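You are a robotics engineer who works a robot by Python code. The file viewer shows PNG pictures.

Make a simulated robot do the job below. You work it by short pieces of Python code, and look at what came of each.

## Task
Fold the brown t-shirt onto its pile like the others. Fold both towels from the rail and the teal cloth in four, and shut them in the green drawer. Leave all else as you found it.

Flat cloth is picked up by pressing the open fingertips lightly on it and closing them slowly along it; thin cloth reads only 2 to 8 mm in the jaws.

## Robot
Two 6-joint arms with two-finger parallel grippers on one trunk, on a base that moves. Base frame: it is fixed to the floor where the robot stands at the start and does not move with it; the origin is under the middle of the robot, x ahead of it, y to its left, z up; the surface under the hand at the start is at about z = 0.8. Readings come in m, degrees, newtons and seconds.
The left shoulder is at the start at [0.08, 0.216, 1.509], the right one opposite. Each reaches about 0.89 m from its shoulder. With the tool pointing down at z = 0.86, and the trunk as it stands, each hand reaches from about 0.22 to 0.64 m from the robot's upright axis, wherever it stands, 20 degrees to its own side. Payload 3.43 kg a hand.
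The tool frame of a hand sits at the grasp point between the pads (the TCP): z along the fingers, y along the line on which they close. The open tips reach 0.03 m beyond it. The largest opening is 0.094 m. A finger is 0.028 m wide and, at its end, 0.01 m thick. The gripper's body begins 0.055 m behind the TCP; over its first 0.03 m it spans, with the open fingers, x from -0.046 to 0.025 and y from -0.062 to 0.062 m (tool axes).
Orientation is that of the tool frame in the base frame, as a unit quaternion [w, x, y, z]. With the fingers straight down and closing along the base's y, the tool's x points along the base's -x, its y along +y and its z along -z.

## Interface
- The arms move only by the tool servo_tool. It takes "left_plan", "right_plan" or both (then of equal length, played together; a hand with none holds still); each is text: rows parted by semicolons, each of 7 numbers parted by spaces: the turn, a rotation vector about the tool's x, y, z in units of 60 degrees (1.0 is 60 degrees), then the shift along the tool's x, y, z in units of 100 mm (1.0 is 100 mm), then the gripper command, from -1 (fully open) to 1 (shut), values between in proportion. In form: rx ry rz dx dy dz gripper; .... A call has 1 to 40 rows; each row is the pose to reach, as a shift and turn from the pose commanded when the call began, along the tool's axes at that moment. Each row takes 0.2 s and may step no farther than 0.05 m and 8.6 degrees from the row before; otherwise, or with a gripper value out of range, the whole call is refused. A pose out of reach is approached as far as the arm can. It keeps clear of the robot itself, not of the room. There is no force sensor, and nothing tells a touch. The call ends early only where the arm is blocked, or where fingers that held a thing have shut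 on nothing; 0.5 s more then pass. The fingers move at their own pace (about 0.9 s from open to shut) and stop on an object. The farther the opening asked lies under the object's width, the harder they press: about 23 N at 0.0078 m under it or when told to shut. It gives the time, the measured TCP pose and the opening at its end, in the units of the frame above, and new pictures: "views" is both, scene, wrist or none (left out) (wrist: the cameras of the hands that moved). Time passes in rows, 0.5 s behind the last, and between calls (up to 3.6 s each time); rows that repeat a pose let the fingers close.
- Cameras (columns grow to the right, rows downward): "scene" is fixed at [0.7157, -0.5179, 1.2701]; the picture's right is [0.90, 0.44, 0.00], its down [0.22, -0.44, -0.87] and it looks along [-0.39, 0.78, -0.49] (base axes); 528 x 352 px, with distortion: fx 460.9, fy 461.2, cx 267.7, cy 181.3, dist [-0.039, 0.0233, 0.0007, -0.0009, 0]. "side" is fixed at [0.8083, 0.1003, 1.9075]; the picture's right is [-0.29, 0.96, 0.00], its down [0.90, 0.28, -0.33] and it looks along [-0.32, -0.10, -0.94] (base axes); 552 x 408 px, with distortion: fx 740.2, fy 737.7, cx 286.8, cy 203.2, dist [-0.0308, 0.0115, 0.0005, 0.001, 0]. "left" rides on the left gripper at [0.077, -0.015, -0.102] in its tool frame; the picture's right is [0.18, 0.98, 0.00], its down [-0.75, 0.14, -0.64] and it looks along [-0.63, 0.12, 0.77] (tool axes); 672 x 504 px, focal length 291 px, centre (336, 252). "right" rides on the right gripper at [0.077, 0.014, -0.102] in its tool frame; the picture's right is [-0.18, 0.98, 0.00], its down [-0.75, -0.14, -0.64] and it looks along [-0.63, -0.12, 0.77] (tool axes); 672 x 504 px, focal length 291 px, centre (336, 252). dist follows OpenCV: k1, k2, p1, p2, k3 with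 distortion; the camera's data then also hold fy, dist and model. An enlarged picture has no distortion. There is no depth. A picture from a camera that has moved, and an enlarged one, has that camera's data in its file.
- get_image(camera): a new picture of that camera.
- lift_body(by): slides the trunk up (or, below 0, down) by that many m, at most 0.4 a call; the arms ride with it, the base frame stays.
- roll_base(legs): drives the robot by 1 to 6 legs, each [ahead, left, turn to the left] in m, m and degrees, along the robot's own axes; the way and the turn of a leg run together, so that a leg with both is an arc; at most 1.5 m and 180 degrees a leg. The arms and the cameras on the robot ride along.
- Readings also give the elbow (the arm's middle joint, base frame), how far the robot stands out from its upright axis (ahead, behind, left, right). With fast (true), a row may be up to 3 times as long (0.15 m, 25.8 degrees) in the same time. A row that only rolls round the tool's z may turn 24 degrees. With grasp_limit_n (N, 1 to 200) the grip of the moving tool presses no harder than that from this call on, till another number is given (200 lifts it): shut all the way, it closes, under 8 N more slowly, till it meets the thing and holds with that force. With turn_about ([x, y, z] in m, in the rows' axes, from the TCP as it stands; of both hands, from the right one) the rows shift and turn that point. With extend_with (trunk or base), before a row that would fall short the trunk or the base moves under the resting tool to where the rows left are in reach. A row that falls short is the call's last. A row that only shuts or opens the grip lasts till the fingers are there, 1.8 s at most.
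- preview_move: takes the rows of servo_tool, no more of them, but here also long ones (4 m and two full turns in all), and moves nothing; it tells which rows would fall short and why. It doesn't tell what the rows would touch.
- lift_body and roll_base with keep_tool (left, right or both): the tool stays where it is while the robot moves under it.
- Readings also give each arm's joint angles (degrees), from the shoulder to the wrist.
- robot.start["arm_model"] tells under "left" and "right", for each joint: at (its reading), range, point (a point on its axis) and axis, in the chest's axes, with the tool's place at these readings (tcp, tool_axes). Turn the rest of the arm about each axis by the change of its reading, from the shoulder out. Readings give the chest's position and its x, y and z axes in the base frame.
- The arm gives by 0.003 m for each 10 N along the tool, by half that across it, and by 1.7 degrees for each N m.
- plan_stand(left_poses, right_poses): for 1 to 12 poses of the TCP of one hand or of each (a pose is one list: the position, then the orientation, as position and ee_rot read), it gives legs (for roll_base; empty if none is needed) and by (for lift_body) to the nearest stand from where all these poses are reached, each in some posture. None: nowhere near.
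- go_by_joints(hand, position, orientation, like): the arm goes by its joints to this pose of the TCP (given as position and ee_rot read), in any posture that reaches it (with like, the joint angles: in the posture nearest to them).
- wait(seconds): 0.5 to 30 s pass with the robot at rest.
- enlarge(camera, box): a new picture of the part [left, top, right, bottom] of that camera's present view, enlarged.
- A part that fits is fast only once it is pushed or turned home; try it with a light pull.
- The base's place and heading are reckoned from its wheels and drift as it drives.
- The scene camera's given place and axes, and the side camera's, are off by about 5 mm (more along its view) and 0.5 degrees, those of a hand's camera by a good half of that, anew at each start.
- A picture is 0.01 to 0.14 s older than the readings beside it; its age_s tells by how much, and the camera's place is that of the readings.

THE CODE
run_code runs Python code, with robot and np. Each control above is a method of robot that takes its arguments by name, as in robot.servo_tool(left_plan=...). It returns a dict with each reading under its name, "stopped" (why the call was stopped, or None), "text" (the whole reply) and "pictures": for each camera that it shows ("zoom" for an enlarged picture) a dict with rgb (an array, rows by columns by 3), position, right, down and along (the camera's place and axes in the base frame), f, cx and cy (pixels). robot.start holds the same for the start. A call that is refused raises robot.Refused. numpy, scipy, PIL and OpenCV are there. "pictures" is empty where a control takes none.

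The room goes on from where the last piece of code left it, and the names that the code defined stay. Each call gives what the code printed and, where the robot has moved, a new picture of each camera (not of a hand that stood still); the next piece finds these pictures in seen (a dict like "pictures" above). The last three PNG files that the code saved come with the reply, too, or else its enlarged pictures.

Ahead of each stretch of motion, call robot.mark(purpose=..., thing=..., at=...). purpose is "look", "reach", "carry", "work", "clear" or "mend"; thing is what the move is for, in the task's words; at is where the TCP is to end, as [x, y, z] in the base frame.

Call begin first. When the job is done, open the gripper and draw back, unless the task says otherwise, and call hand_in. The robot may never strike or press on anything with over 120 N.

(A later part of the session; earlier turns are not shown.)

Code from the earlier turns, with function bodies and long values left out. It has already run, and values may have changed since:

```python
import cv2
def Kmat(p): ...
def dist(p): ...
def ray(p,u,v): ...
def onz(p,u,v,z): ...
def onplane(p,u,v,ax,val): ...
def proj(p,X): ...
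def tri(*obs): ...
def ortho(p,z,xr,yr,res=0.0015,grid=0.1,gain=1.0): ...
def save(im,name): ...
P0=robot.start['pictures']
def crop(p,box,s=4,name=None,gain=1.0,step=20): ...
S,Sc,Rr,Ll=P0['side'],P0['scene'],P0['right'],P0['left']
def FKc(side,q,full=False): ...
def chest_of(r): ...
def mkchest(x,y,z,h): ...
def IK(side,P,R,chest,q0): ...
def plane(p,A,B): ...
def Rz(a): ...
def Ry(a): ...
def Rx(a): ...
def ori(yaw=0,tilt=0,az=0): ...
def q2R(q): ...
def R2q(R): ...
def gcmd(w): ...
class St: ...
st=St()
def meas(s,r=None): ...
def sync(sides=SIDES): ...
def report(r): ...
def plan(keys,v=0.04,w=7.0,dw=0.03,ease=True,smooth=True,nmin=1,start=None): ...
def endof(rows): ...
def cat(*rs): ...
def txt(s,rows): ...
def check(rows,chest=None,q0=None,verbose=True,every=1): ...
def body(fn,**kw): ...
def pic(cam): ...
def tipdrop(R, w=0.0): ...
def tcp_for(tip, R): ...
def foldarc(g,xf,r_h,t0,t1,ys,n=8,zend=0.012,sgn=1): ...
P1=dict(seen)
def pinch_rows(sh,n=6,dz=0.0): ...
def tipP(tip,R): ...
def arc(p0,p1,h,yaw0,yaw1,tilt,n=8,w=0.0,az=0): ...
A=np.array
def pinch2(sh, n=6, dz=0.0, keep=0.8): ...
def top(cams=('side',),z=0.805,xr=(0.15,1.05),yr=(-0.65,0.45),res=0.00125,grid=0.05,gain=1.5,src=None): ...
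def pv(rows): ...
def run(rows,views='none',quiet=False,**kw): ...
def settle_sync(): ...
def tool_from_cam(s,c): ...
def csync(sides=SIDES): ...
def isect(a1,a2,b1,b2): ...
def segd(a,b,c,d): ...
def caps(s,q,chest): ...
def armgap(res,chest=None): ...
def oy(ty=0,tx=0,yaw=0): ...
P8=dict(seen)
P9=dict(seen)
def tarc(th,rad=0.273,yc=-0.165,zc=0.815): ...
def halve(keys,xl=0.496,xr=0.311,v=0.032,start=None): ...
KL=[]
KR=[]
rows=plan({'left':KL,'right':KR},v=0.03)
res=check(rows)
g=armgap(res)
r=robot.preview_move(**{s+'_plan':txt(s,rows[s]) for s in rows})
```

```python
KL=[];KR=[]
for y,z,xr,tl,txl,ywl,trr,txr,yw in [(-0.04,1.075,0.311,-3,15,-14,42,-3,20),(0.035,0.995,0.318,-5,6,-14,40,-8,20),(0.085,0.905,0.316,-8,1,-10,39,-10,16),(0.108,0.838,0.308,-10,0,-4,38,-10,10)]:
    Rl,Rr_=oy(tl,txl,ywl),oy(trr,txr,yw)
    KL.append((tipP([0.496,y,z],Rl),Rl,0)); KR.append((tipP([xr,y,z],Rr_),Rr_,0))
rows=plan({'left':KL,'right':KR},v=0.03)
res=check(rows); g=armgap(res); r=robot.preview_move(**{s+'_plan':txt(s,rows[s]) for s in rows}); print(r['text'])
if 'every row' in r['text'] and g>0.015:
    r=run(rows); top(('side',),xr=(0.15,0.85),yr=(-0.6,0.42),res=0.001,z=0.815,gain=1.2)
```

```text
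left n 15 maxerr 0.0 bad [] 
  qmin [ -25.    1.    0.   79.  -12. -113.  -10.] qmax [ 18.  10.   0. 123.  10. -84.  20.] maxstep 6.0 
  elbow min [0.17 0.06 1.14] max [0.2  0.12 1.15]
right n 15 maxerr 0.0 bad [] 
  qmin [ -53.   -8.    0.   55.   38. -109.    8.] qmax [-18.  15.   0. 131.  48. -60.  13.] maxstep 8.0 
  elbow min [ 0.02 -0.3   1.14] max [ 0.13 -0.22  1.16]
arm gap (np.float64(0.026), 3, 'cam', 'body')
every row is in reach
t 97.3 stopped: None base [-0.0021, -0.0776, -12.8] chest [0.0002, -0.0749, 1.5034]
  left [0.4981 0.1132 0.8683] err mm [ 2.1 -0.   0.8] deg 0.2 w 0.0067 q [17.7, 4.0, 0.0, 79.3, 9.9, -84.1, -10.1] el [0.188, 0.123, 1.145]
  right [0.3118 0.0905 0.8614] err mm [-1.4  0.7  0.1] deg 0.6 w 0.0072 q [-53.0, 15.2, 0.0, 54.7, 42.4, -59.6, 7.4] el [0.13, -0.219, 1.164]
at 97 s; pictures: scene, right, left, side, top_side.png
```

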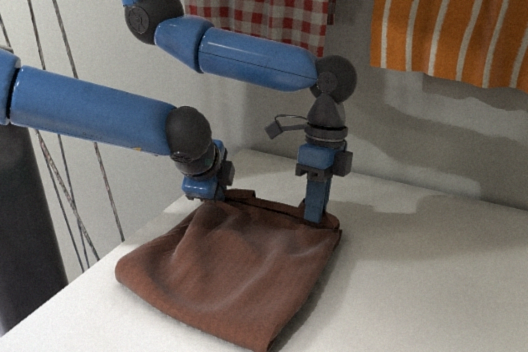

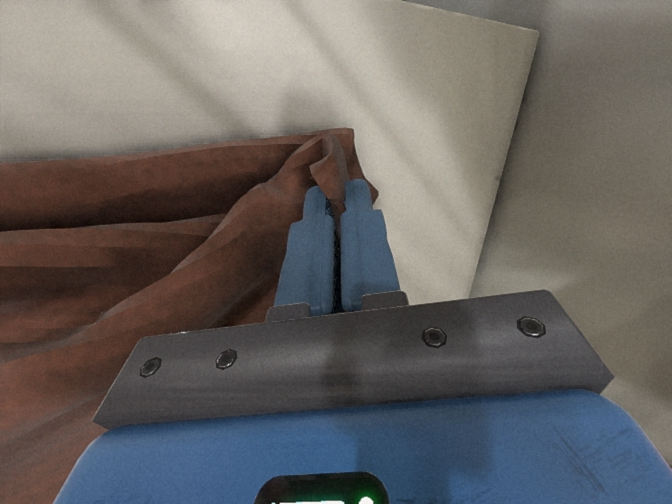

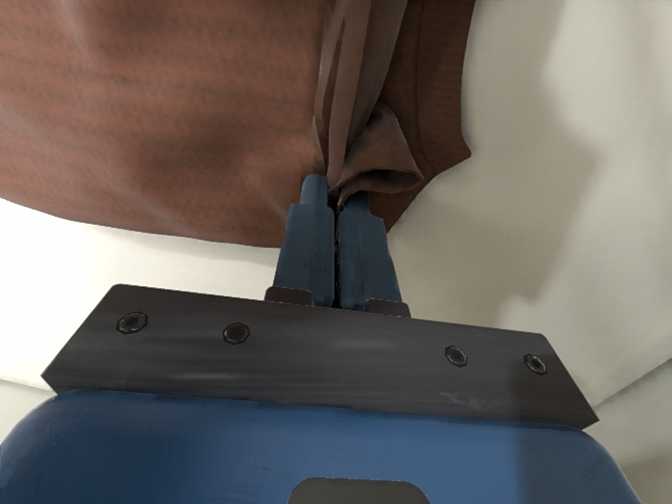

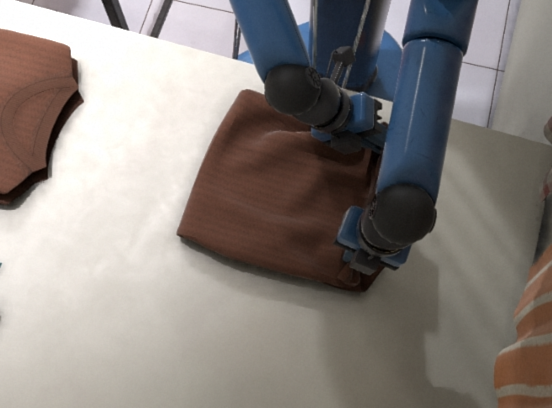

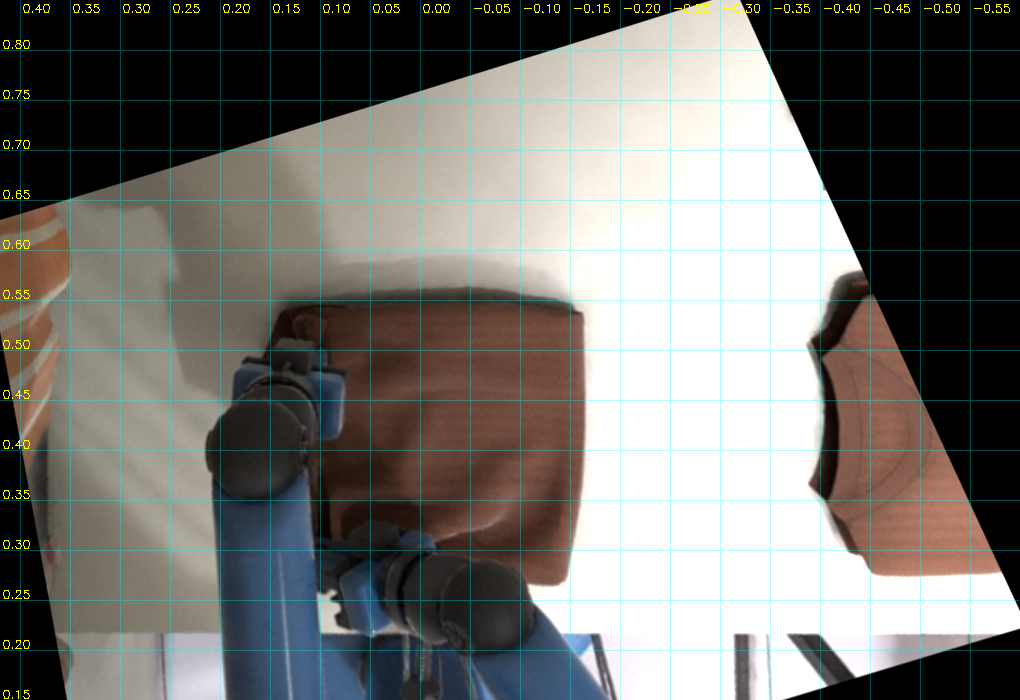

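```python
def zooms(*specs,gam=0.6):
    out=[]
    for i,(cam,box) in enumerate(specs):
        z=robot.enlarge(camera=cam,box=box)['pictures']['zoom']; out.append(z)
        save((255*(z['rgb']/255.)**gam).astype(np.uint8),f'z{i}.png')
    return out
a,b,c=zooms(('scene',[100,180,360,352]),('side',[170,70,410,300]),('right',[0,100,400,440]))
```

```text
at 97 s; pictures: z0.png, z1.png, z2.png
```

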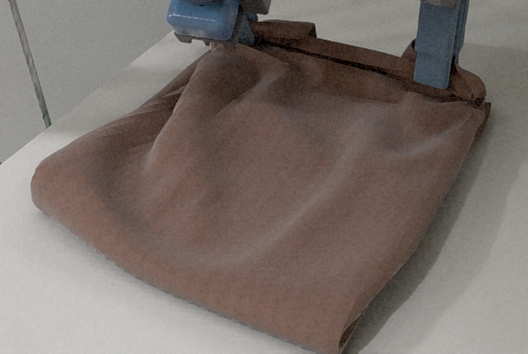

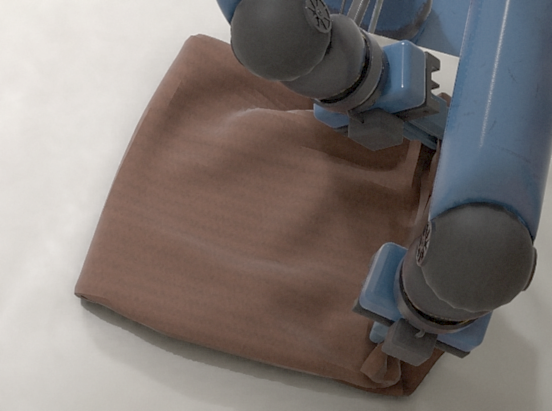

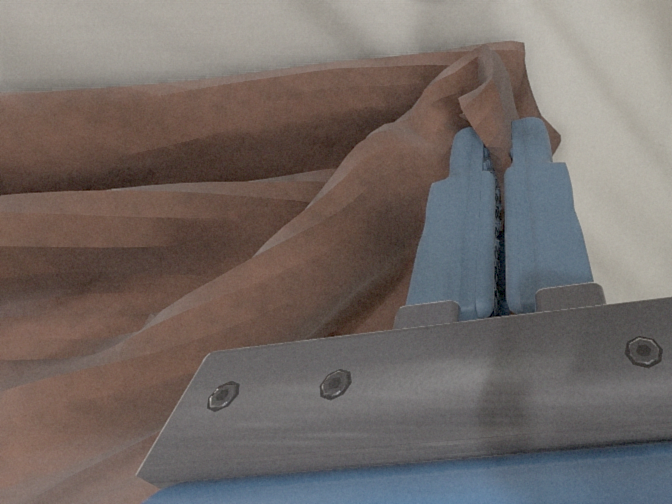

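```python
csync()
R1l,R1r=oy(-6,0,-2),oy(38,-8,6); R2l,R2r=oy(2,0,0),oy(40,-10,2); R3l,R3r=oy(0,8,0),oy(36,0,-10)
r1=plan({'left':[(tipP([0.496,0.119,0.836],R1l),R1l,0.03),(tipP([0.496,0.165,0.834],R2l),R2l,0.03),(tipP([0.49,0.175,0.885],R3l),R3l,0.035)],
 'right':[(tipP([0.307,0.116,0.839],R1r),R1r,0.03),(tipP([0.305,0.155,0.840],R2r),R2r,0.03),(tipP([0.30,0.13,0.895],R3r),R3r,0.035)]},v=0.02,dw=0.014,ease=(True,False))
R4l,R4r=oy(0,8,60),oy(0,8,-90)
r2=plan({'left':[(tipP([0.44,0.19,0.92],oy(0,8,30)),oy(0,8,30),0.05),(tipP([0.36,0.17,0.93],R4l),R4l,0.05)],'right':[(tipP([0.30,-0.03,0.93],oy(18,6,-50)),oy(18,6,-50),0.05),(tipP([0.29,-0.17,0.92],R4r),R4r,0.05)]},start=endof(r1),ease=(False,True),v=0.045)
rows=cat(r1,r2); res=check(rows); g=armgap(res); r=robot.preview_move(**{s+'_plan':txt(s,rows[s]) for s in rows}); print(r['text'])
```

```text
csync left [ 1.8 -0.   0.8]
csync right [-1.5  0.7  0.7]
left n 22 maxerr 0.0 bad [] 
  qmin [ 17. -24.   0.  79.  -1. -92. -10.] qmax [ 28.   4.   0. 121.   9. -82.  45.] maxstep 5.0 
  elbow min [0.02 0.09 1.14] max [0.19 0.12 1.16]
right n 22 maxerr 0.0 bad [] 
  qmin [-60. -15.   0.  45.  -4. -91.   9.] qmax [-43.  21.   0. 113.  45. -53. 120.] maxstep 11.0 
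  elbow min [-0.02 -0.33  1.14] max [ 0.15 -0.19  1.18]
arm gap (np.float64(0.029), 5, 'cam', 'body')
left hand would fall short: row 20, 21, 22 (row 20: the arm would meet the robot's body; short by 0.008 m and 2.0 degrees; no clear posture reaches the last pose from here; it does with the base 0.071 m ahead and 0.071 to the left; it does with the tool turned by [-4.0, 14.0, -1.0] degrees about the base axes; with extend_with the robot looks for a place from which the rows are in reach)
right hand would fall short: row 5, 6, 7, 8, 9, 10, 11 (row 5: the arm would meet the robot's body; short by 0.004 m and 0.0 degrees; another posture of the arm reaches the last pose; with extend_with the robot looks for a place from which the rows are in reach)
at 97 s; pictures: scene, side
```

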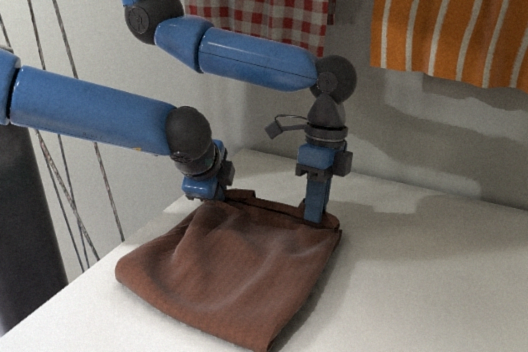

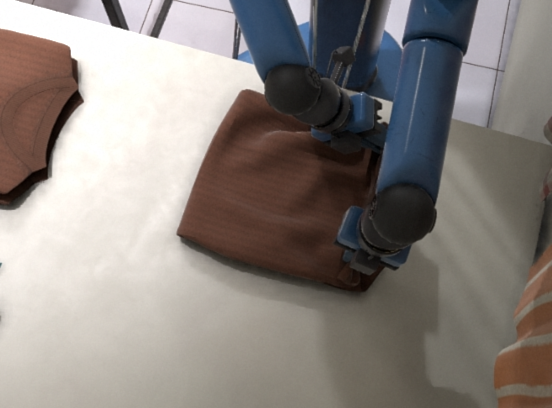

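```python
def prev(rows):
    n=len(next(iter(rows.values()))); stp=int(np.ceil(n/40))
    sub={s:rows[s][::-1][::stp][::-1] for s in rows}
    r=robot.preview_move(**{s+'_plan':txt(s,sub[s]) for s in sub}); print('PREVIEW:',r['text'][:700]); return 'every row' in r['text']
R1l,R1r=oy(-6,0,-4),oy(39,-10,8); R2l,R2r=oy(2,0,-4),oy(43,-13,4); R3l,R3r=oy(0,6,0),oy(42,-10,-5)
r1=plan({'left':[(tipP([0.496,0.119,0.836],R1l),R1l,0.03),(tipP([0.496,0.165,0.834],R2l),R2l,0.03),(tipP([0.50,0.18,0.885],R3l),R3l,0.035)],
 'right':[(tipP([0.308,0.116,0.839],R1r),R1r,0.03),(tipP([0.308,0.152,0.841],R2r),R2r,0.03),(tipP([0.308,0.125,0.895],R3r),R3r,0.035)]},v=0.02,dw=0.014,ease=(True,False))
R4l,R4r=oy(8,0,60),oy(0,8,-90)
r2=plan({'left':[(tipP([0.45,0.19,0.92],oy(4,3,30)),oy(4,3,30),0.05),(tipP([0.37,0.17,0.93],R4l),R4l,0.05)],'right':[(tipP([0.305,-0.03,0.93],oy(24,0,-45)),oy(24,0,-45),0.05),(tipP([0.29,-0.17,0.92],R4r),R4r,0.05)]},start=endof(r1),ease=(False,True),v=0.045)
rows=cat(r1,r2); res=check(rows); g=armgap(res)
if prev(rows) and g>0.015:
    robot.mark(purpose='clear',thing='brown t-shirt',at=[0.286,-0.17,0.95])
    r=run(rows); top(('side',),xr=(0.15,0.85),yr=(-0.6,0.42),res=0.001,z=0.815,gain=1.2)
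```

```text
left n 23 maxerr 0.0 bad [] 
  qmin [ 17. -18.   0.  79.  -8. -99. -11.] qmax [ 23.   4.   0. 117.   9. -82.  54.] maxstep 5.0 
  elbow min [0.05 0.11 1.14] max [0.19 0.12 1.15]
right n 23 maxerr 0.0 bad [] 
  qmin [-55. -15.   0.  41.  -4. -91.   7.] qmax [-43.  23.   0. 113.  51. -55. 120.] maxstep 11.0 
  elbow min [-0.02 -0.33  1.14] max [ 0.16 -0.18  1.18]
arm gap (np.float64(0.029), 4, 'cam', 'body')
PREVIEW: every row is in reach
t 102.4 stopped: None base [-0.0021, -0.0776, -12.8] chest [0.0002, -0.0747, 1.5034]
  left [0.3701 0.1656 0.9593] err mm [ 0.1 -0.2 -0.4] deg 0.3 w 0.0498 q [17.6, -17.8, 0.0, 117.2, -7.9, -98.4, 54.2] el [0.051, 0.111, 1.147]
  right [ 0.2861 -0.1692  0.95  ] err mm [0.3 0.8 0.3] deg 0.5 w 0.0502 q [-43.5, -14.5, 0.0, 112.9, -4.3, -91.7, 120.6] el [-0.018, -0.331, 1.143]
at 102 s; pictures: scene, right, left, side, top_side.png
```

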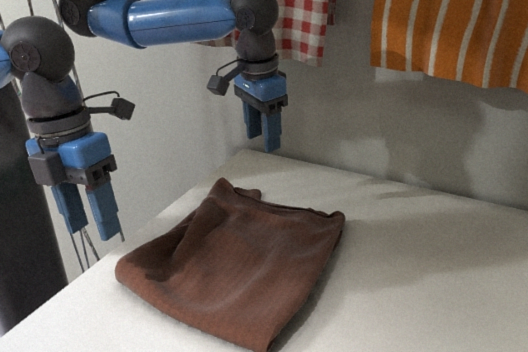

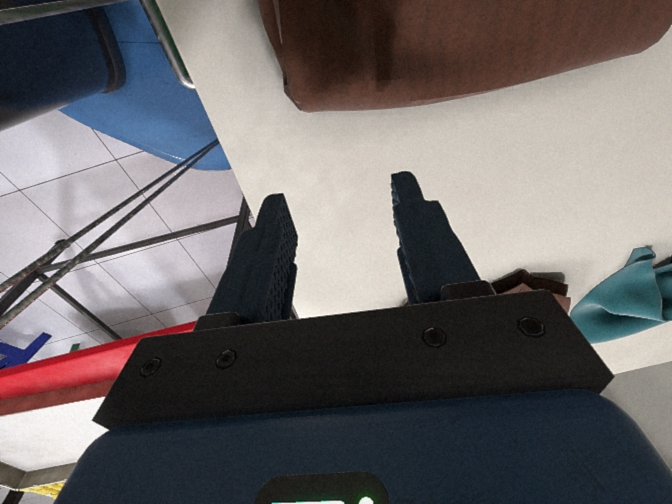

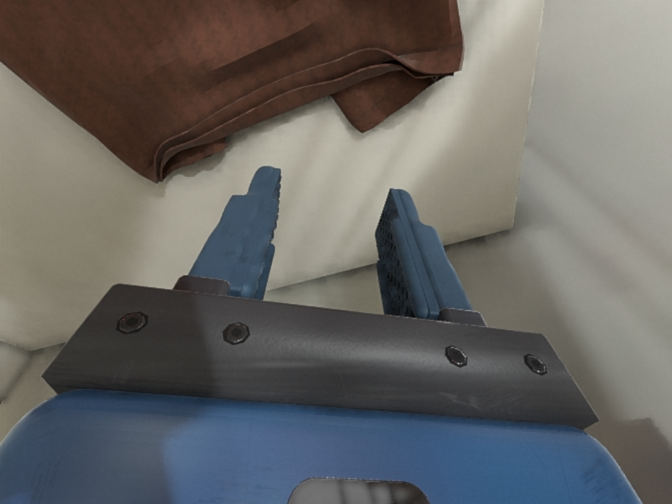

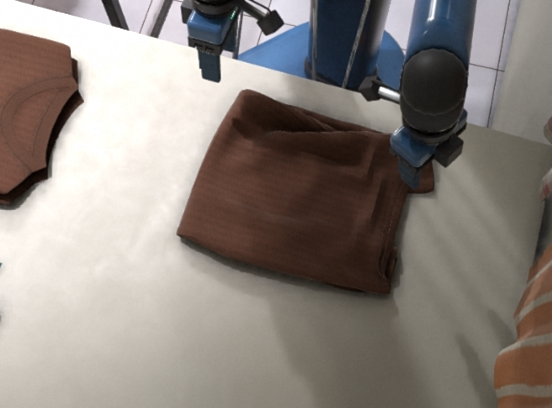

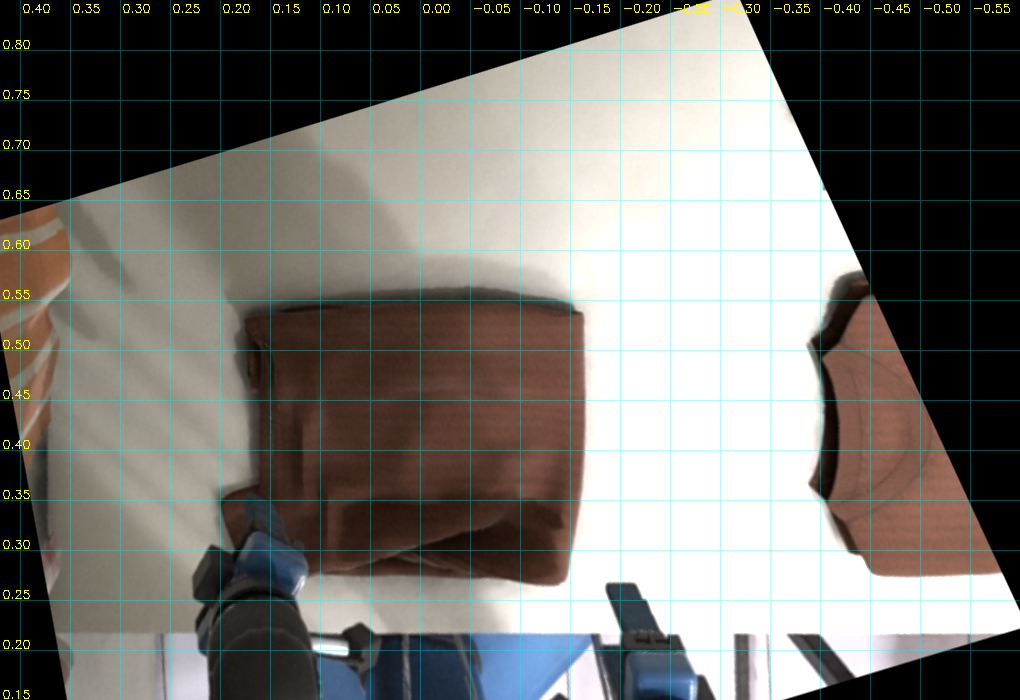

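```python
P10=dict(seen)
a,b,c=zooms(('scene',[100,160,360,352]),('left',[130,0,490,220]),('right',[100,0,400,200]))
```

```text
at 102 s; pictures: z0.png, z1.png, z2.png
```

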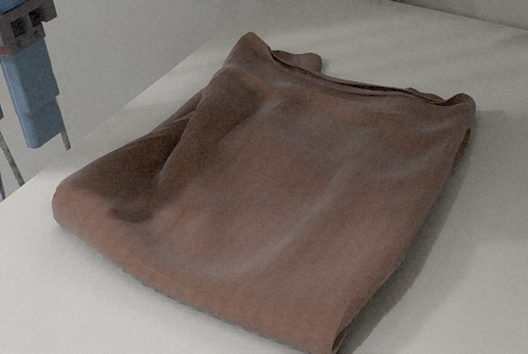

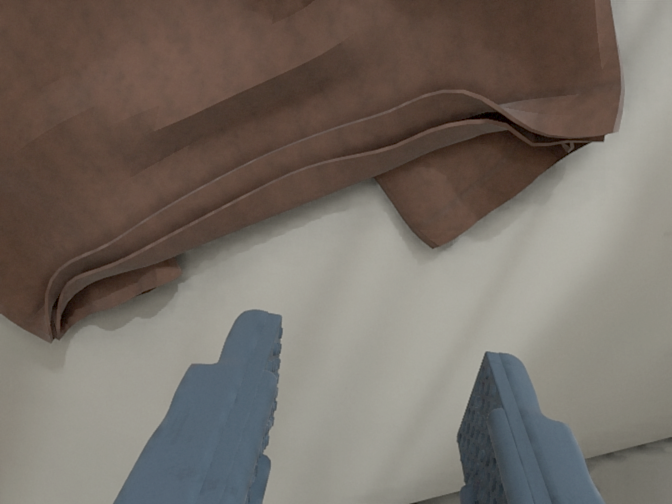

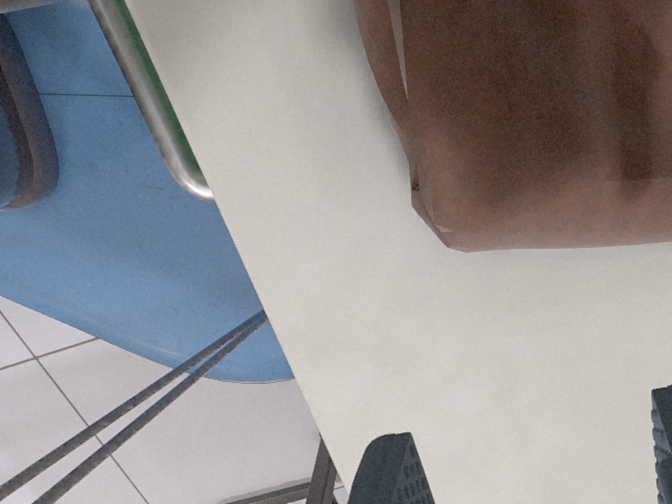

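```python
a,b,c=zooms(('scene',[0,0,230,352]),('side',[200,0,480,130]),('right',[0,0,300,400]),gam=0.7)
print(onz(P10['right'],220,140,0.2),onz(P10['right'],220,140,0.3))
for z in (0.70,0.75): print('handle',onz(P10['right'],150,5,z),onz(P10['right'],186,84,z))
```

```text
[ 0.0356 -0.3083  0.2   ] [ 0.065 -0.283  0.3  ]
handle [ 0.1747 -0.061   0.7   ] [ 0.1742 -0.1228  0.7   ]
handle [ 0.1905 -0.0655  0.75  ] [ 0.1901 -0.1185  0.75  ]
at 102 s; pictures: z0.png, z1.png, z2.png
```

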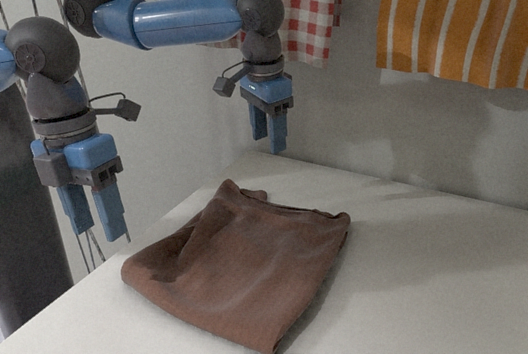

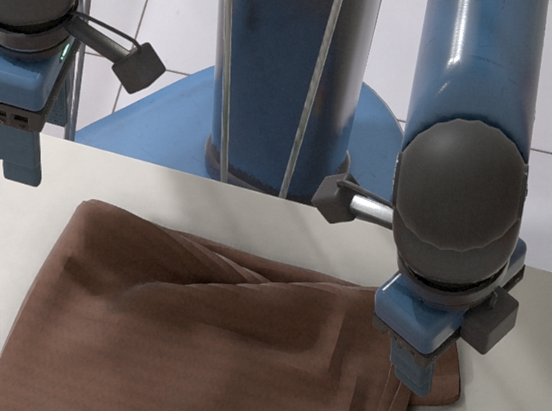

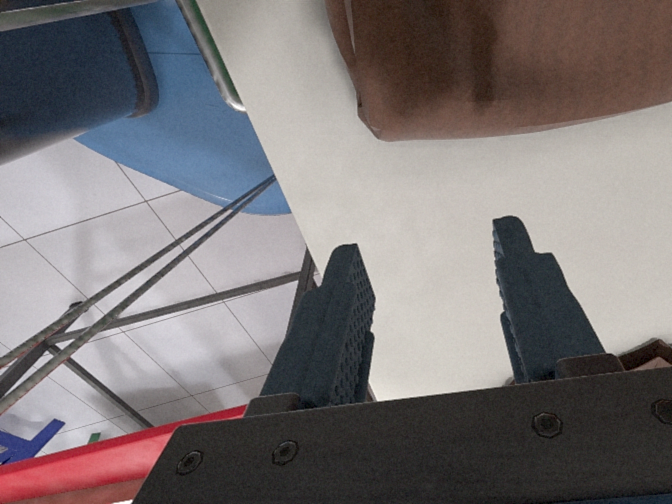

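```python
im=np.vstack([cv2.resize(P['side']['rgb'][0:130,220:460],None,fx=3,fy=3,interpolation=cv2.INTER_CUBIC) for P in (P0,P1,P8)]); save(im,'s1.png')
im=np.hstack([cv2.resize(P['scene']['rgb'][0:352,0:160],None,fx=2,fy=2,interpolation=cv2.INTER_CUBIC) for P in (P0,P1,P9)]); save(im,'s2.png')
```

```text
at 102 s; pictures: s1.png, s2.png
```

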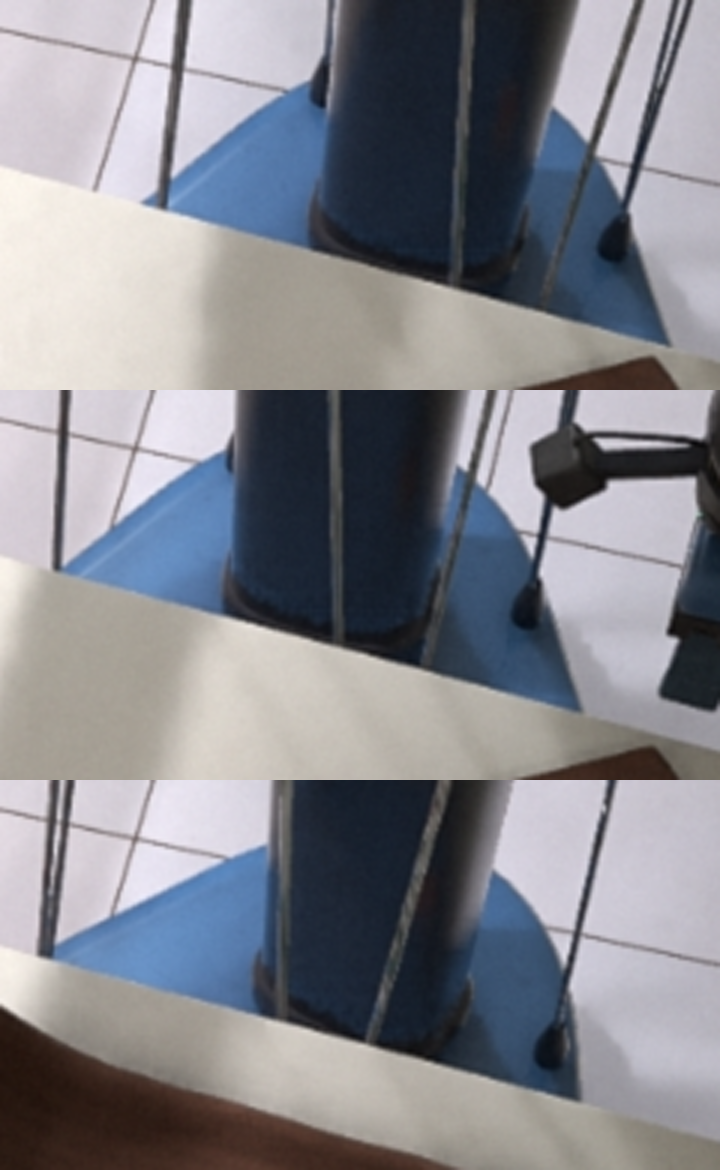

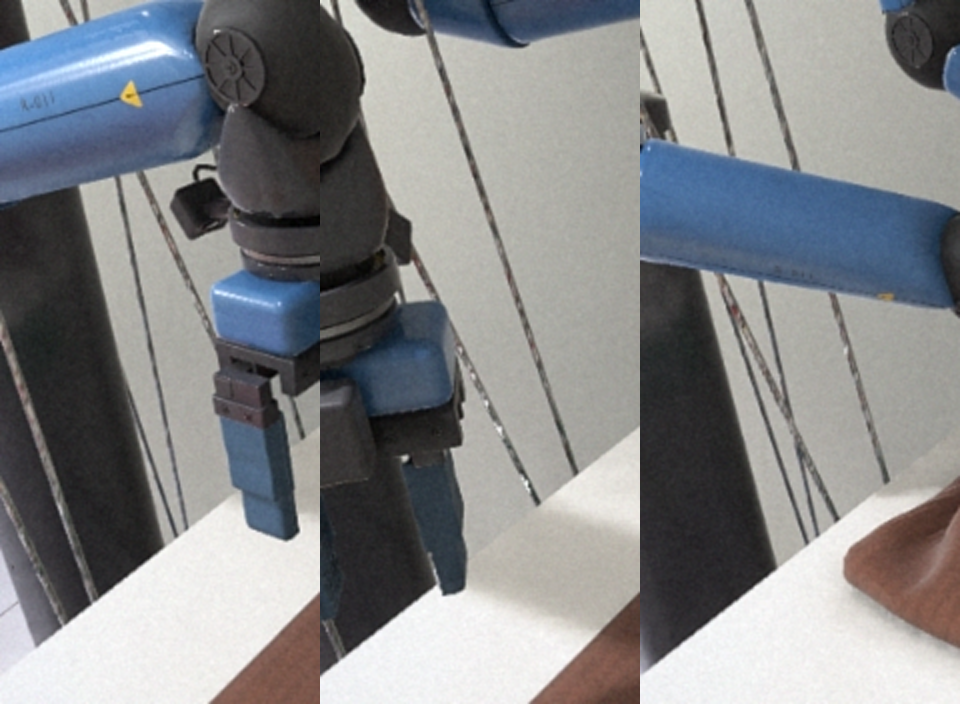

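```python
def line3(pa,A1,A2,pb,B1,B2,base,hd):
    n1,c1=plane(pa,A1,A2); n2,c2=plane(pb,B1,B2); out=[]
    for z in (0.25,0.7,0.8,1.1):
        X=np.linalg.solve(np.array([n1,n2,[0,0,1]]),[c1,c2,z]); l=Rz(-hd)@(X-[*base,0]); out.append((z,l[:2].round(3),round(np.hypot(*l[:2]),3)))
    return out
f=lambda x,y,k:(220+x/3,(y-390*k)/3); g=lambda x,y,k:((x-320*k)/2,y/2)
print(line3(S,f(334,392,1),f(337,640,1),Sc,g(415,255,1),g(538,502,1),(0,-0.075),0))
print(line3(S,f(491,392,1),f(427,665,1),Sc,g(425,25,1),g(576,472,1),(0,-0.075),0))
print(line3(S,f(283,782,2),f(280,1018,2),Sc,g(720,275,2),g(836,520,2),(0,-0.075),-13))
print(line3(S,f(443,782,2),f(372,1042,2),Sc,g(748,0,2),g(886,482,2),(0,-0.075),-13))
```

```text
[(0.25, array([0.22, 0.11]), np.float64(0.246)), (0.7, array([0.138, 0.056]), np.float64(0.149)), (0.8, array([0.119, 0.044]), np.float64(0.127)), (1.1, array([0.065, 0.008]), np.float64(0.065))]
[(0.25, array([0.214, 0.114]), np.float64(0.243)), (0.7, array([0.127, 0.116]), np.float64(0.172)), (0.8, array([0.107, 0.116]), np.float64(0.158)), (1.1, array([0.049, 0.117]), np.float64(0.127))]
[(0.25, array([0.209, 0.108]), np.float64(0.236)), (0.7, array([0.136, 0.054]), np.float64(0.146)), (0.8, array([0.119, 0.041]), np.float64(0.126)), (1.1, array([0.07 , 0.005]), np.float64(0.07))]
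[(0.25, array([0.208, 0.11 ]), np.float64(0.235)), (0.7, array([0.124, 0.113]), np.float64(0.168)), (0.8, array([0.106, 0.114]), np.float64(0.156)), (1.1, array([0.05 , 0.117]), np.float64(0.127))]
at 102 s; pictures: none, as the robot has not moved
```

```python
print('hem near corner',tri((P10['left'],461,70),(P10['scene'],223,178)))
print('flap corner',tri((P10['left'],362,132),(P10['side'],434,190),(P10['scene'],260,191)))
print('hem far corner',tri((P10['left'],157,181),(P10['scene'],345,213),(P10['side'],391,292)))
print('fold near corner',tri((P10['right'],292,104),(P10['side'],243,90)))
save(ortho(P10['left'],0.83,(0.2,0.6),(-0.05,0.3),res=0.0005,grid=0.02,gain=1.5),'o1.png')
save(ortho(P10['right'],0.815,(0.15,0.6),(-0.25,0.05),res=0.0005,grid=0.02,gain=1.5),'o2.png')
csync()
RLp,RRp=ori(90,8),ori(-90,8)
for RLp,RRp in [(ori(90,8),ori(-90,8)),(oy(0,8,90),oy(12,8,-90))]:
    rows=plan({'left':[(tipP([0.293,0.118,0.87],RLp),RLp,0.06),(tipP([0.293,0.118,0.805],RLp),RLp,0.06)],'right':[(tipP([0.29,-0.12,0.87],RRp),RRp,0.06),(tipP([0.29,-0.12,0.805],RRp),RRp,0.06)]})
    res=check(rows); armgap(res); prev(rows)
```

```text
hem near corner (array([0.2757, 0.1698, 0.8259]), [0.0007, 0.0007])
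flap corner (array([0.3466, 0.2006, 0.8   ]), [0.0048, 0.004, 0.003])
hem far corner (array([0.5323, 0.1728, 0.8182]), [0.0045, 0.0035, 0.0054])
fold near corner (array([ 0.2775, -0.1377,  0.8316]), [0.0007, 0.0007])
csync left [ 1.2 -0.3 -0.5]
csync right [ 0.4 -0.8  0.4]
left n 8 maxerr 0.0 bad [] 
  qmin [ 12. -34.   0. 102.  -7. -97.  58.] qmax [ 17. -20.   0. 122.   0. -63.  90.] maxstep 8.0 
  elbow min [-0.05  0.11  1.15] max [0.04 0.12 1.18]
right n 8 maxerr 0.0 bad [] 
  qmin [-52. -14.   0.  86.  -5. -92. 122.] qmax [-45.  -8.   0. 112.  -4. -72. 130.] maxstep 7.0 
  elbow min [-0.01 -0.33  1.14] max [ 0.02 -0.31  1.14]
arm gap (np.float64(0.023), 4, 'cam', 'cam')
PREVIEW: every row is in reach
left n 8 maxerr 0.0 bad [] 
  qmin [ 12. -34.   0. 102.  -7. -97.  58.] qmax [ 17. -20.   0. 122.   0. -63.  90.] maxstep 8.0 
  elbow min [-0.05  0.11  1.15] max [0.04 0.12 1.18]
right n 8 maxerr 0.0 bad [] 
  qmin [-45. -14.   0.  88.  -3. -91. 119.] qmax [-43. -12.   0. 113.   7. -64. 123.] maxstep 7.0 
  elbow min [-0.02 -0.33  1.14] max [-0.   -0.32  1.14]
arm gap (np.float64(0.053), 4, 'cam', 'cam')
PREVIEW: every row is in reach
at 102 s; pictures: scene, side, o1.png, o2.png
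```

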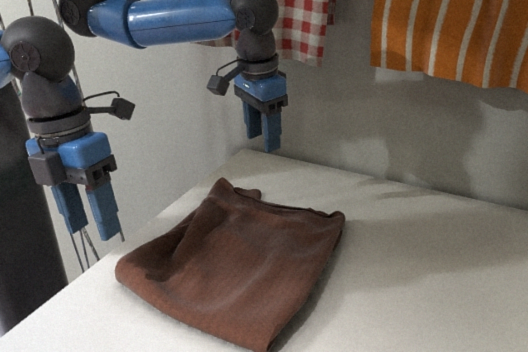

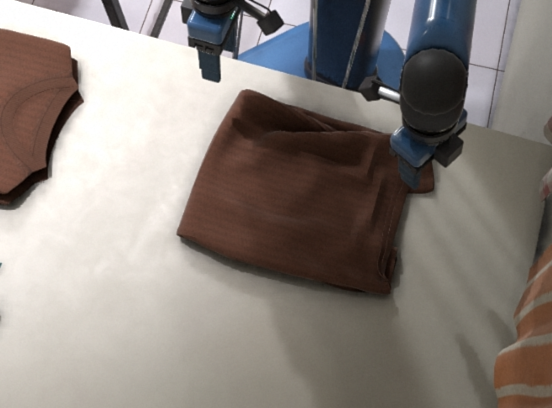

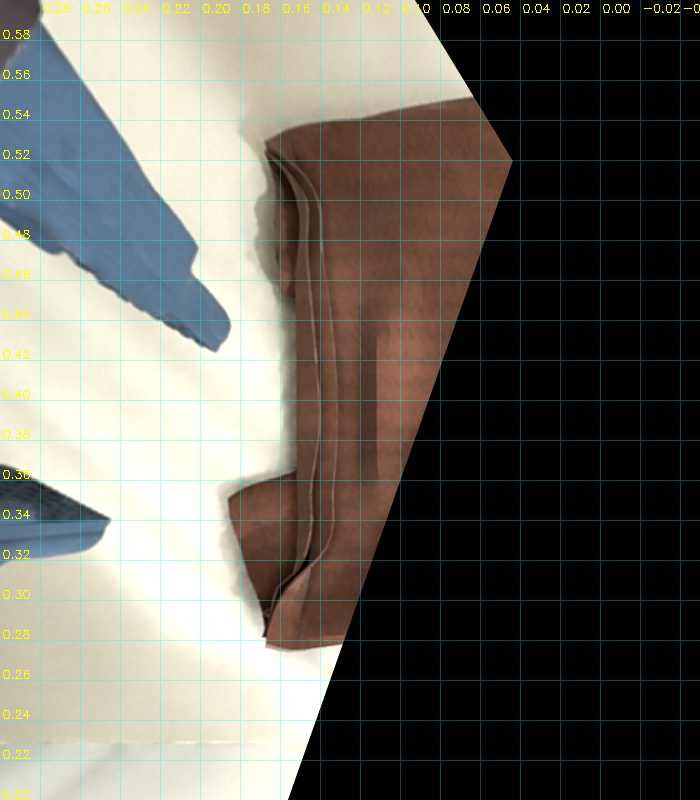

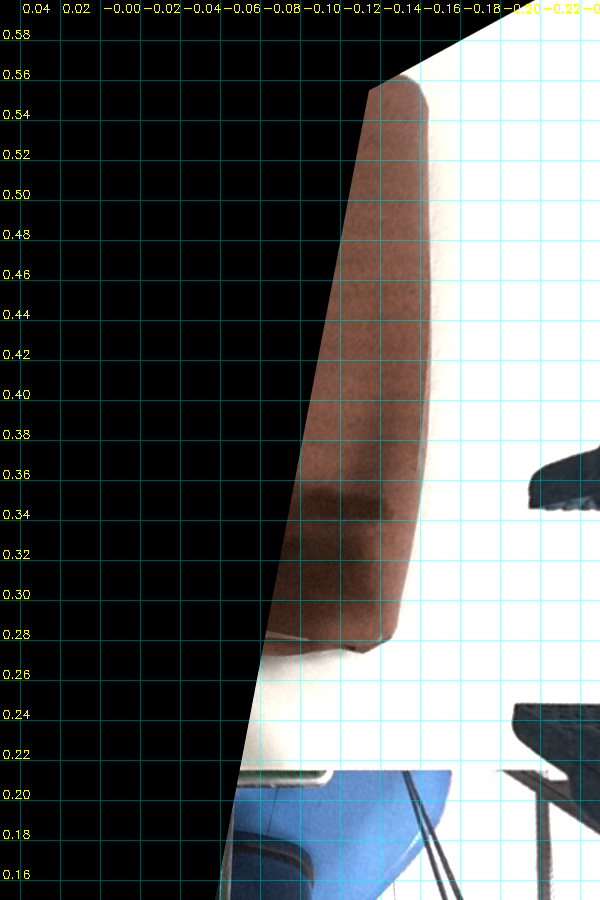

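```python
RLp,RRp=oy(-6,9,90),oy(6,9,-90)
rows=plan({'left':[(tipP([0.298,0.119,0.865],RLp),RLp,0.06),(tipP([0.297,0.118,0.805],RLp),RLp,0.06)],'right':[(tipP([0.296,-0.10,0.865],RRp),RRp,0.06),(tipP([0.295,-0.10,0.805],RRp),RRp,0.06)]},v=0.022)
res=check(rows); g=armgap(res)
if prev(rows) and g>0.015:
    robot.mark(purpose='reach',thing='brown t-shirt (near edge of the folded shirt)',at=[0.29,-0.103,0.836])
    r=run(rows)
```

```text
left n 10 maxerr 0.0 bad [] 
  qmin [ 17. -33.   0. 102.  -7. -97.  57.] qmax [ 24. -19.   0. 120.   8. -64.  78.] maxstep 5.0 
  elbow min [-0.04  0.09  1.15] max [0.04 0.11 1.18]
right n 10 maxerr 0.0 bad [] 
  qmin [-51. -14.   0.  86.  -4. -91. 121.] qmax [-44.  -8.   0. 112.  -1. -67. 129.] maxstep 4.0 
  elbow min [-0.01 -0.33  1.14] max [ 0.02 -0.31  1.14]
arm gap (np.float64(0.033), 5, 'cam', 'cam')
PREVIEW: left hand would fall short: row 4, 5, 6, 7, 8, 9, 10 (row 4: the arm would meet the robot's body; short by 0.007 m and 2.0 degrees; no clear posture reaches the last pose from here; it does with the base 0.071 m ahead and 0.071 to the left; it does with the tool turned by [0.0, 15.0, -2.0] degrees about the base axes; with extend_with the robot looks for a place from which the rows are in reach)
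at 102 s; pictures: scene, side
```

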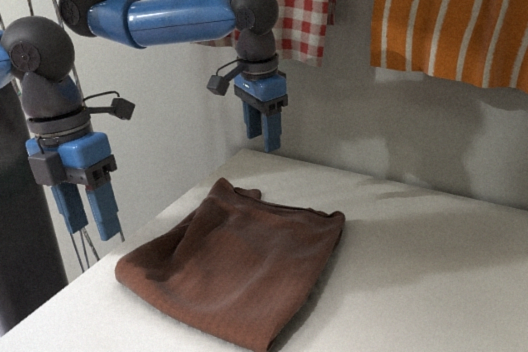

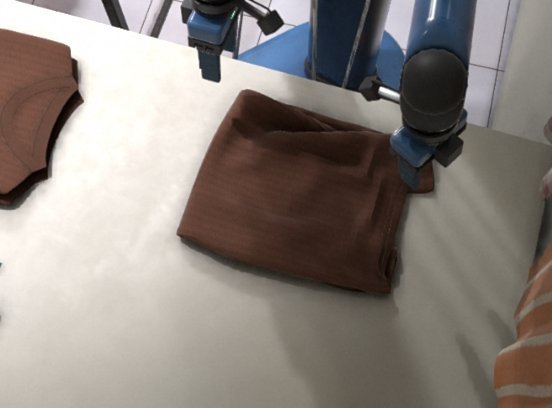

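```python
RLp,RRp=oy(0,9,90),oy(10,9,-90)
rows=plan({'left':[(tipP([0.298,0.119,0.865],RLp),RLp,0.06),(tipP([0.297,0.118,0.8035],RLp),RLp,0.06)],'right':[(tipP([0.296,-0.104,0.865],RRp),RRp,0.06),(tipP([0.295,-0.104,0.806],RRp),RRp,0.06)]},v=0.022)
res=check(rows); g=armgap(res)
if prev(rows) and g>0.015:
    robot.mark(purpose='reach',thing='brown t-shirt (near edge of the folded shirt)',at=[0.29,-0.109,0.836])
    r=run(rows)
```

```text
left n 10 maxerr 0.0 bad [] 
  qmin [ 13. -34.   0. 102.  -7. -97.  57.] qmax [ 17. -19.   0. 120.   0. -62.  90.] maxstep 7.0 
  elbow min [-0.05  0.11  1.15] max [0.04 0.12 1.18]
right n 10 maxerr 0.0 bad [] 
  qmin [-48. -14.   0.  87.  -4. -91. 121.] qmax [-44. -10.   0. 112.   3. -64. 126.] maxstep 4.0 
  elbow min [-0.02 -0.33  1.14] max [ 0.01 -0.32  1.14]
arm gap (np.float64(0.034), 5, 'cam', 'cam')
PREVIEW: every row is in reach
t 104.7 stopped: None base [-0.0022, -0.0776, -12.8] chest [-0.0015, -0.0753, 1.5038]
  left [0.2902 0.118  0.8356] err mm [-2.1  0.   2.5] deg 0.7 w 0.0598 q [13.2, -30.9, 0.0, 102.4, 0.0, -63.3, 89.5] el [-0.028, 0.1171, 1.174]
  right [ 0.2899 -0.1077  0.8382] err mm [-0.4  1.4  3. ] deg 0.2 w 0.0601 q [-47.9, -9.5, 0.0, 87.4, 3.3, -64.8, 124.6] el [0.011, -0.316, 1.14]
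at 105 s; pictures: scene, right, left, side
```

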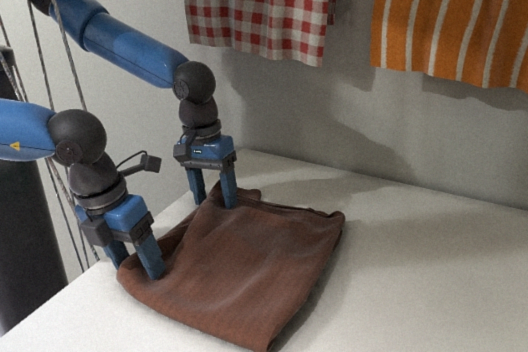

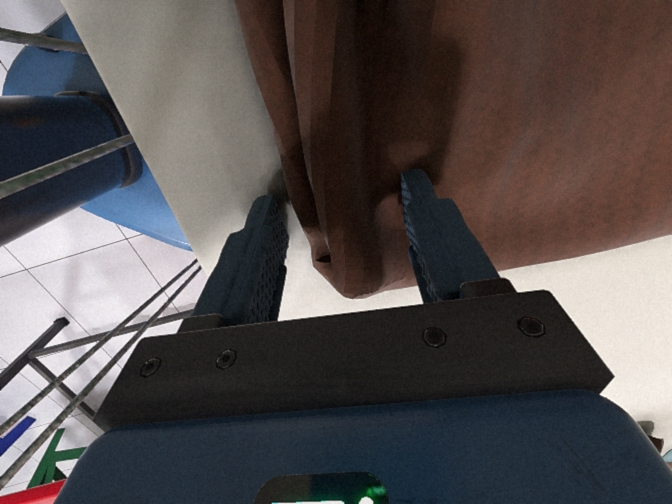

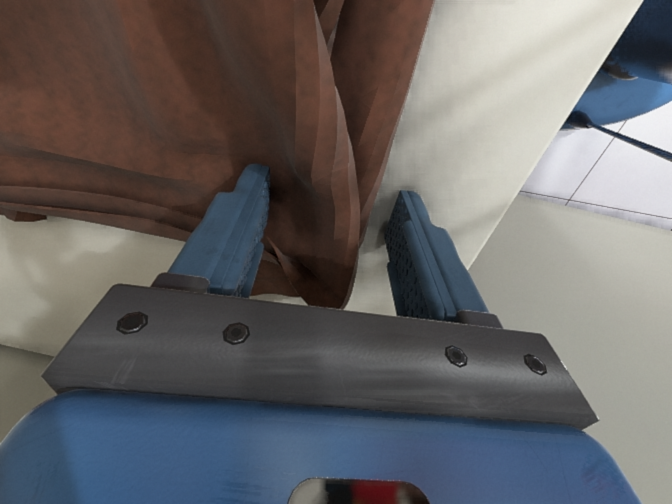

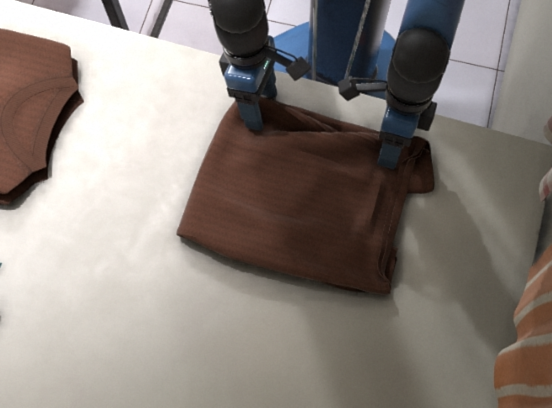

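```python
r=run(pinch2({'left':[1,0],'right':[1,0]},n=6,dz=-0.0015,keep=0.7))
```

```text
t 107.2 stopped: None base [-0.0022, -0.0776, -12.8] chest [-0.0013, -0.0748, 1.5035]
  left [0.3103 0.1181 0.8369] err mm [-2.7  0.1  2. ] deg 0.2 w 0.0088 q [13.3, -28.3, 0.0, 101.5, 0.2, -64.4, 89.5] el [-0.013, 0.117, 1.167]
  right [ 0.31   -0.1068  0.8398] err mm [-1.   2.9  2.9] deg 0.6 w 0.0094 q [-45.7, -7.2, 0.0, 85.5, 4.0, -64.9, 121.9] el [0.022, -0.307, 1.139]
at 107 s; pictures: scene, right, left, side
```

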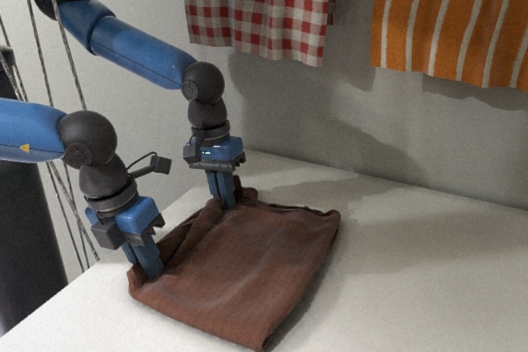

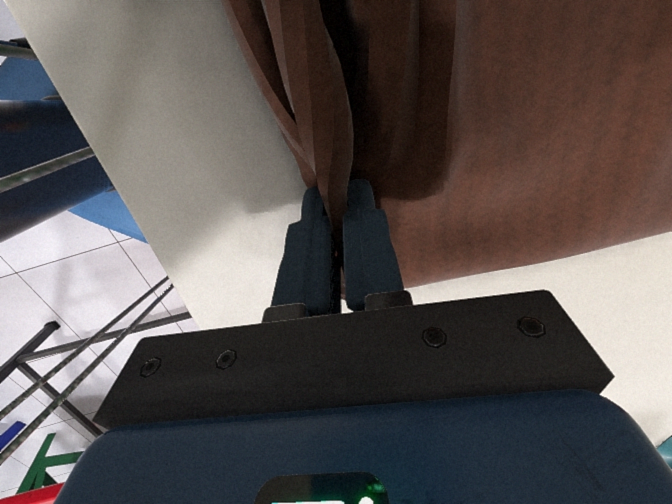

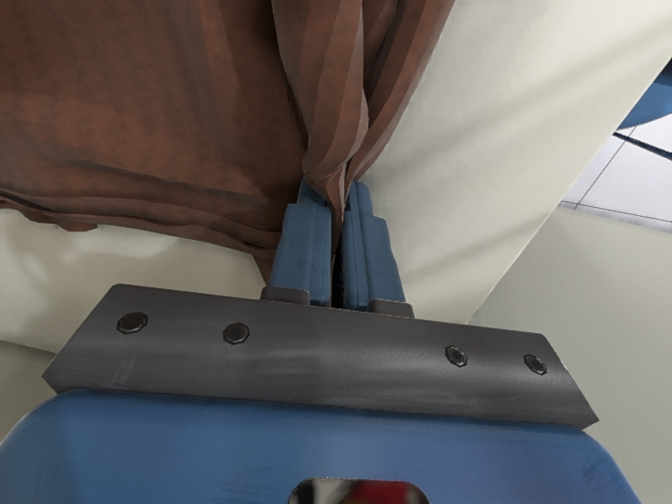

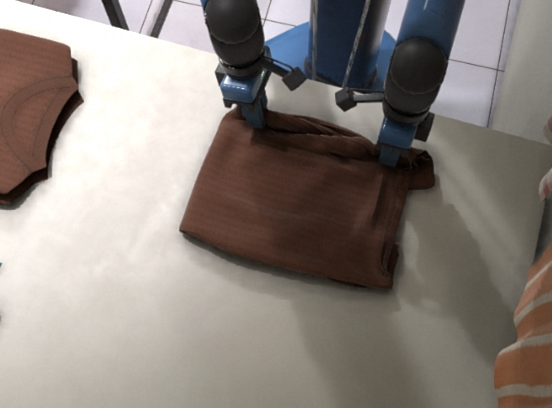

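```python
def tips(s): P,R=st.cmd[s]; return P+R@A([0,0,0.03])
print(tips('left'),tips('right'))
R1l,R1r=oy(0,6,90),oy(10,6,-90)
rows=plan({'left':[(tipP([0.322,0.119,0.85],R1l),R1l,0),(tipP([0.355,0.12,0.925],R1l),R1l,0)],'right':[(tipP([0.32,-0.105,0.85],R1r),R1r,0),(tipP([0.353,-0.108,0.925],R1r),R1r,0)]},v=0.025)
res=check(rows); g=armgap(res)
if prev(rows) and g>0.015:
    robot.mark(purpose='carry',thing='brown t-shirt (turn it face up onto its pile)',at=[0.50,-0.685,0.90])
    r=run(rows)
```

```text
[0.3177 0.118  0.8053] [ 0.3157 -0.1046  0.8077]
left n 7 maxerr 0.0 bad [] 
  qmin [ 13. -28.   0. 103.   0. -91.  89.] qmax [ 14. -24.   0. 121.   0. -67.  90.] maxstep 6.0 
  elbow min [-0.01  0.12  1.16] max [0.01 0.12 1.17]
right n 7 maxerr 0.0 bad [] 
  qmin [-45.  -7.   0.  87.   4. -89. 118.] qmax [-40.  -3.   0. 102.   6. -68. 121.] maxstep 5.0 
  elbow min [ 0.02 -0.31  1.14] max [ 0.04 -0.29  1.14]
arm gap (np.float64(0.036), 0, 'cam', 'cam')
PREVIEW: every row is in reach
t 113.8 stopped: None base [-0.0021, -0.0776, -12.8] chest [0.0005, -0.0746, 1.5034]
  left [0.3506 0.1202 0.9556] err mm [-1.3  0.2  0.8] deg 0.4 w 0.0086 q [13.9, -24.4, 0.0, 121.3, 0.3, -91.2, 89.1] el [0.01, 0.116, 1.158]
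  right [ 0.3498 -0.1114  0.9548] err mm [-0.1  1.8  0.4] deg 0.3 w 0.0086 q [-40.3, -3.1, 0.0, 102.7, 6.3, -89.5, 118.2] el [0.045, -0.295, 1.14]
at 114 s; pictures: scene, right, left, side
```

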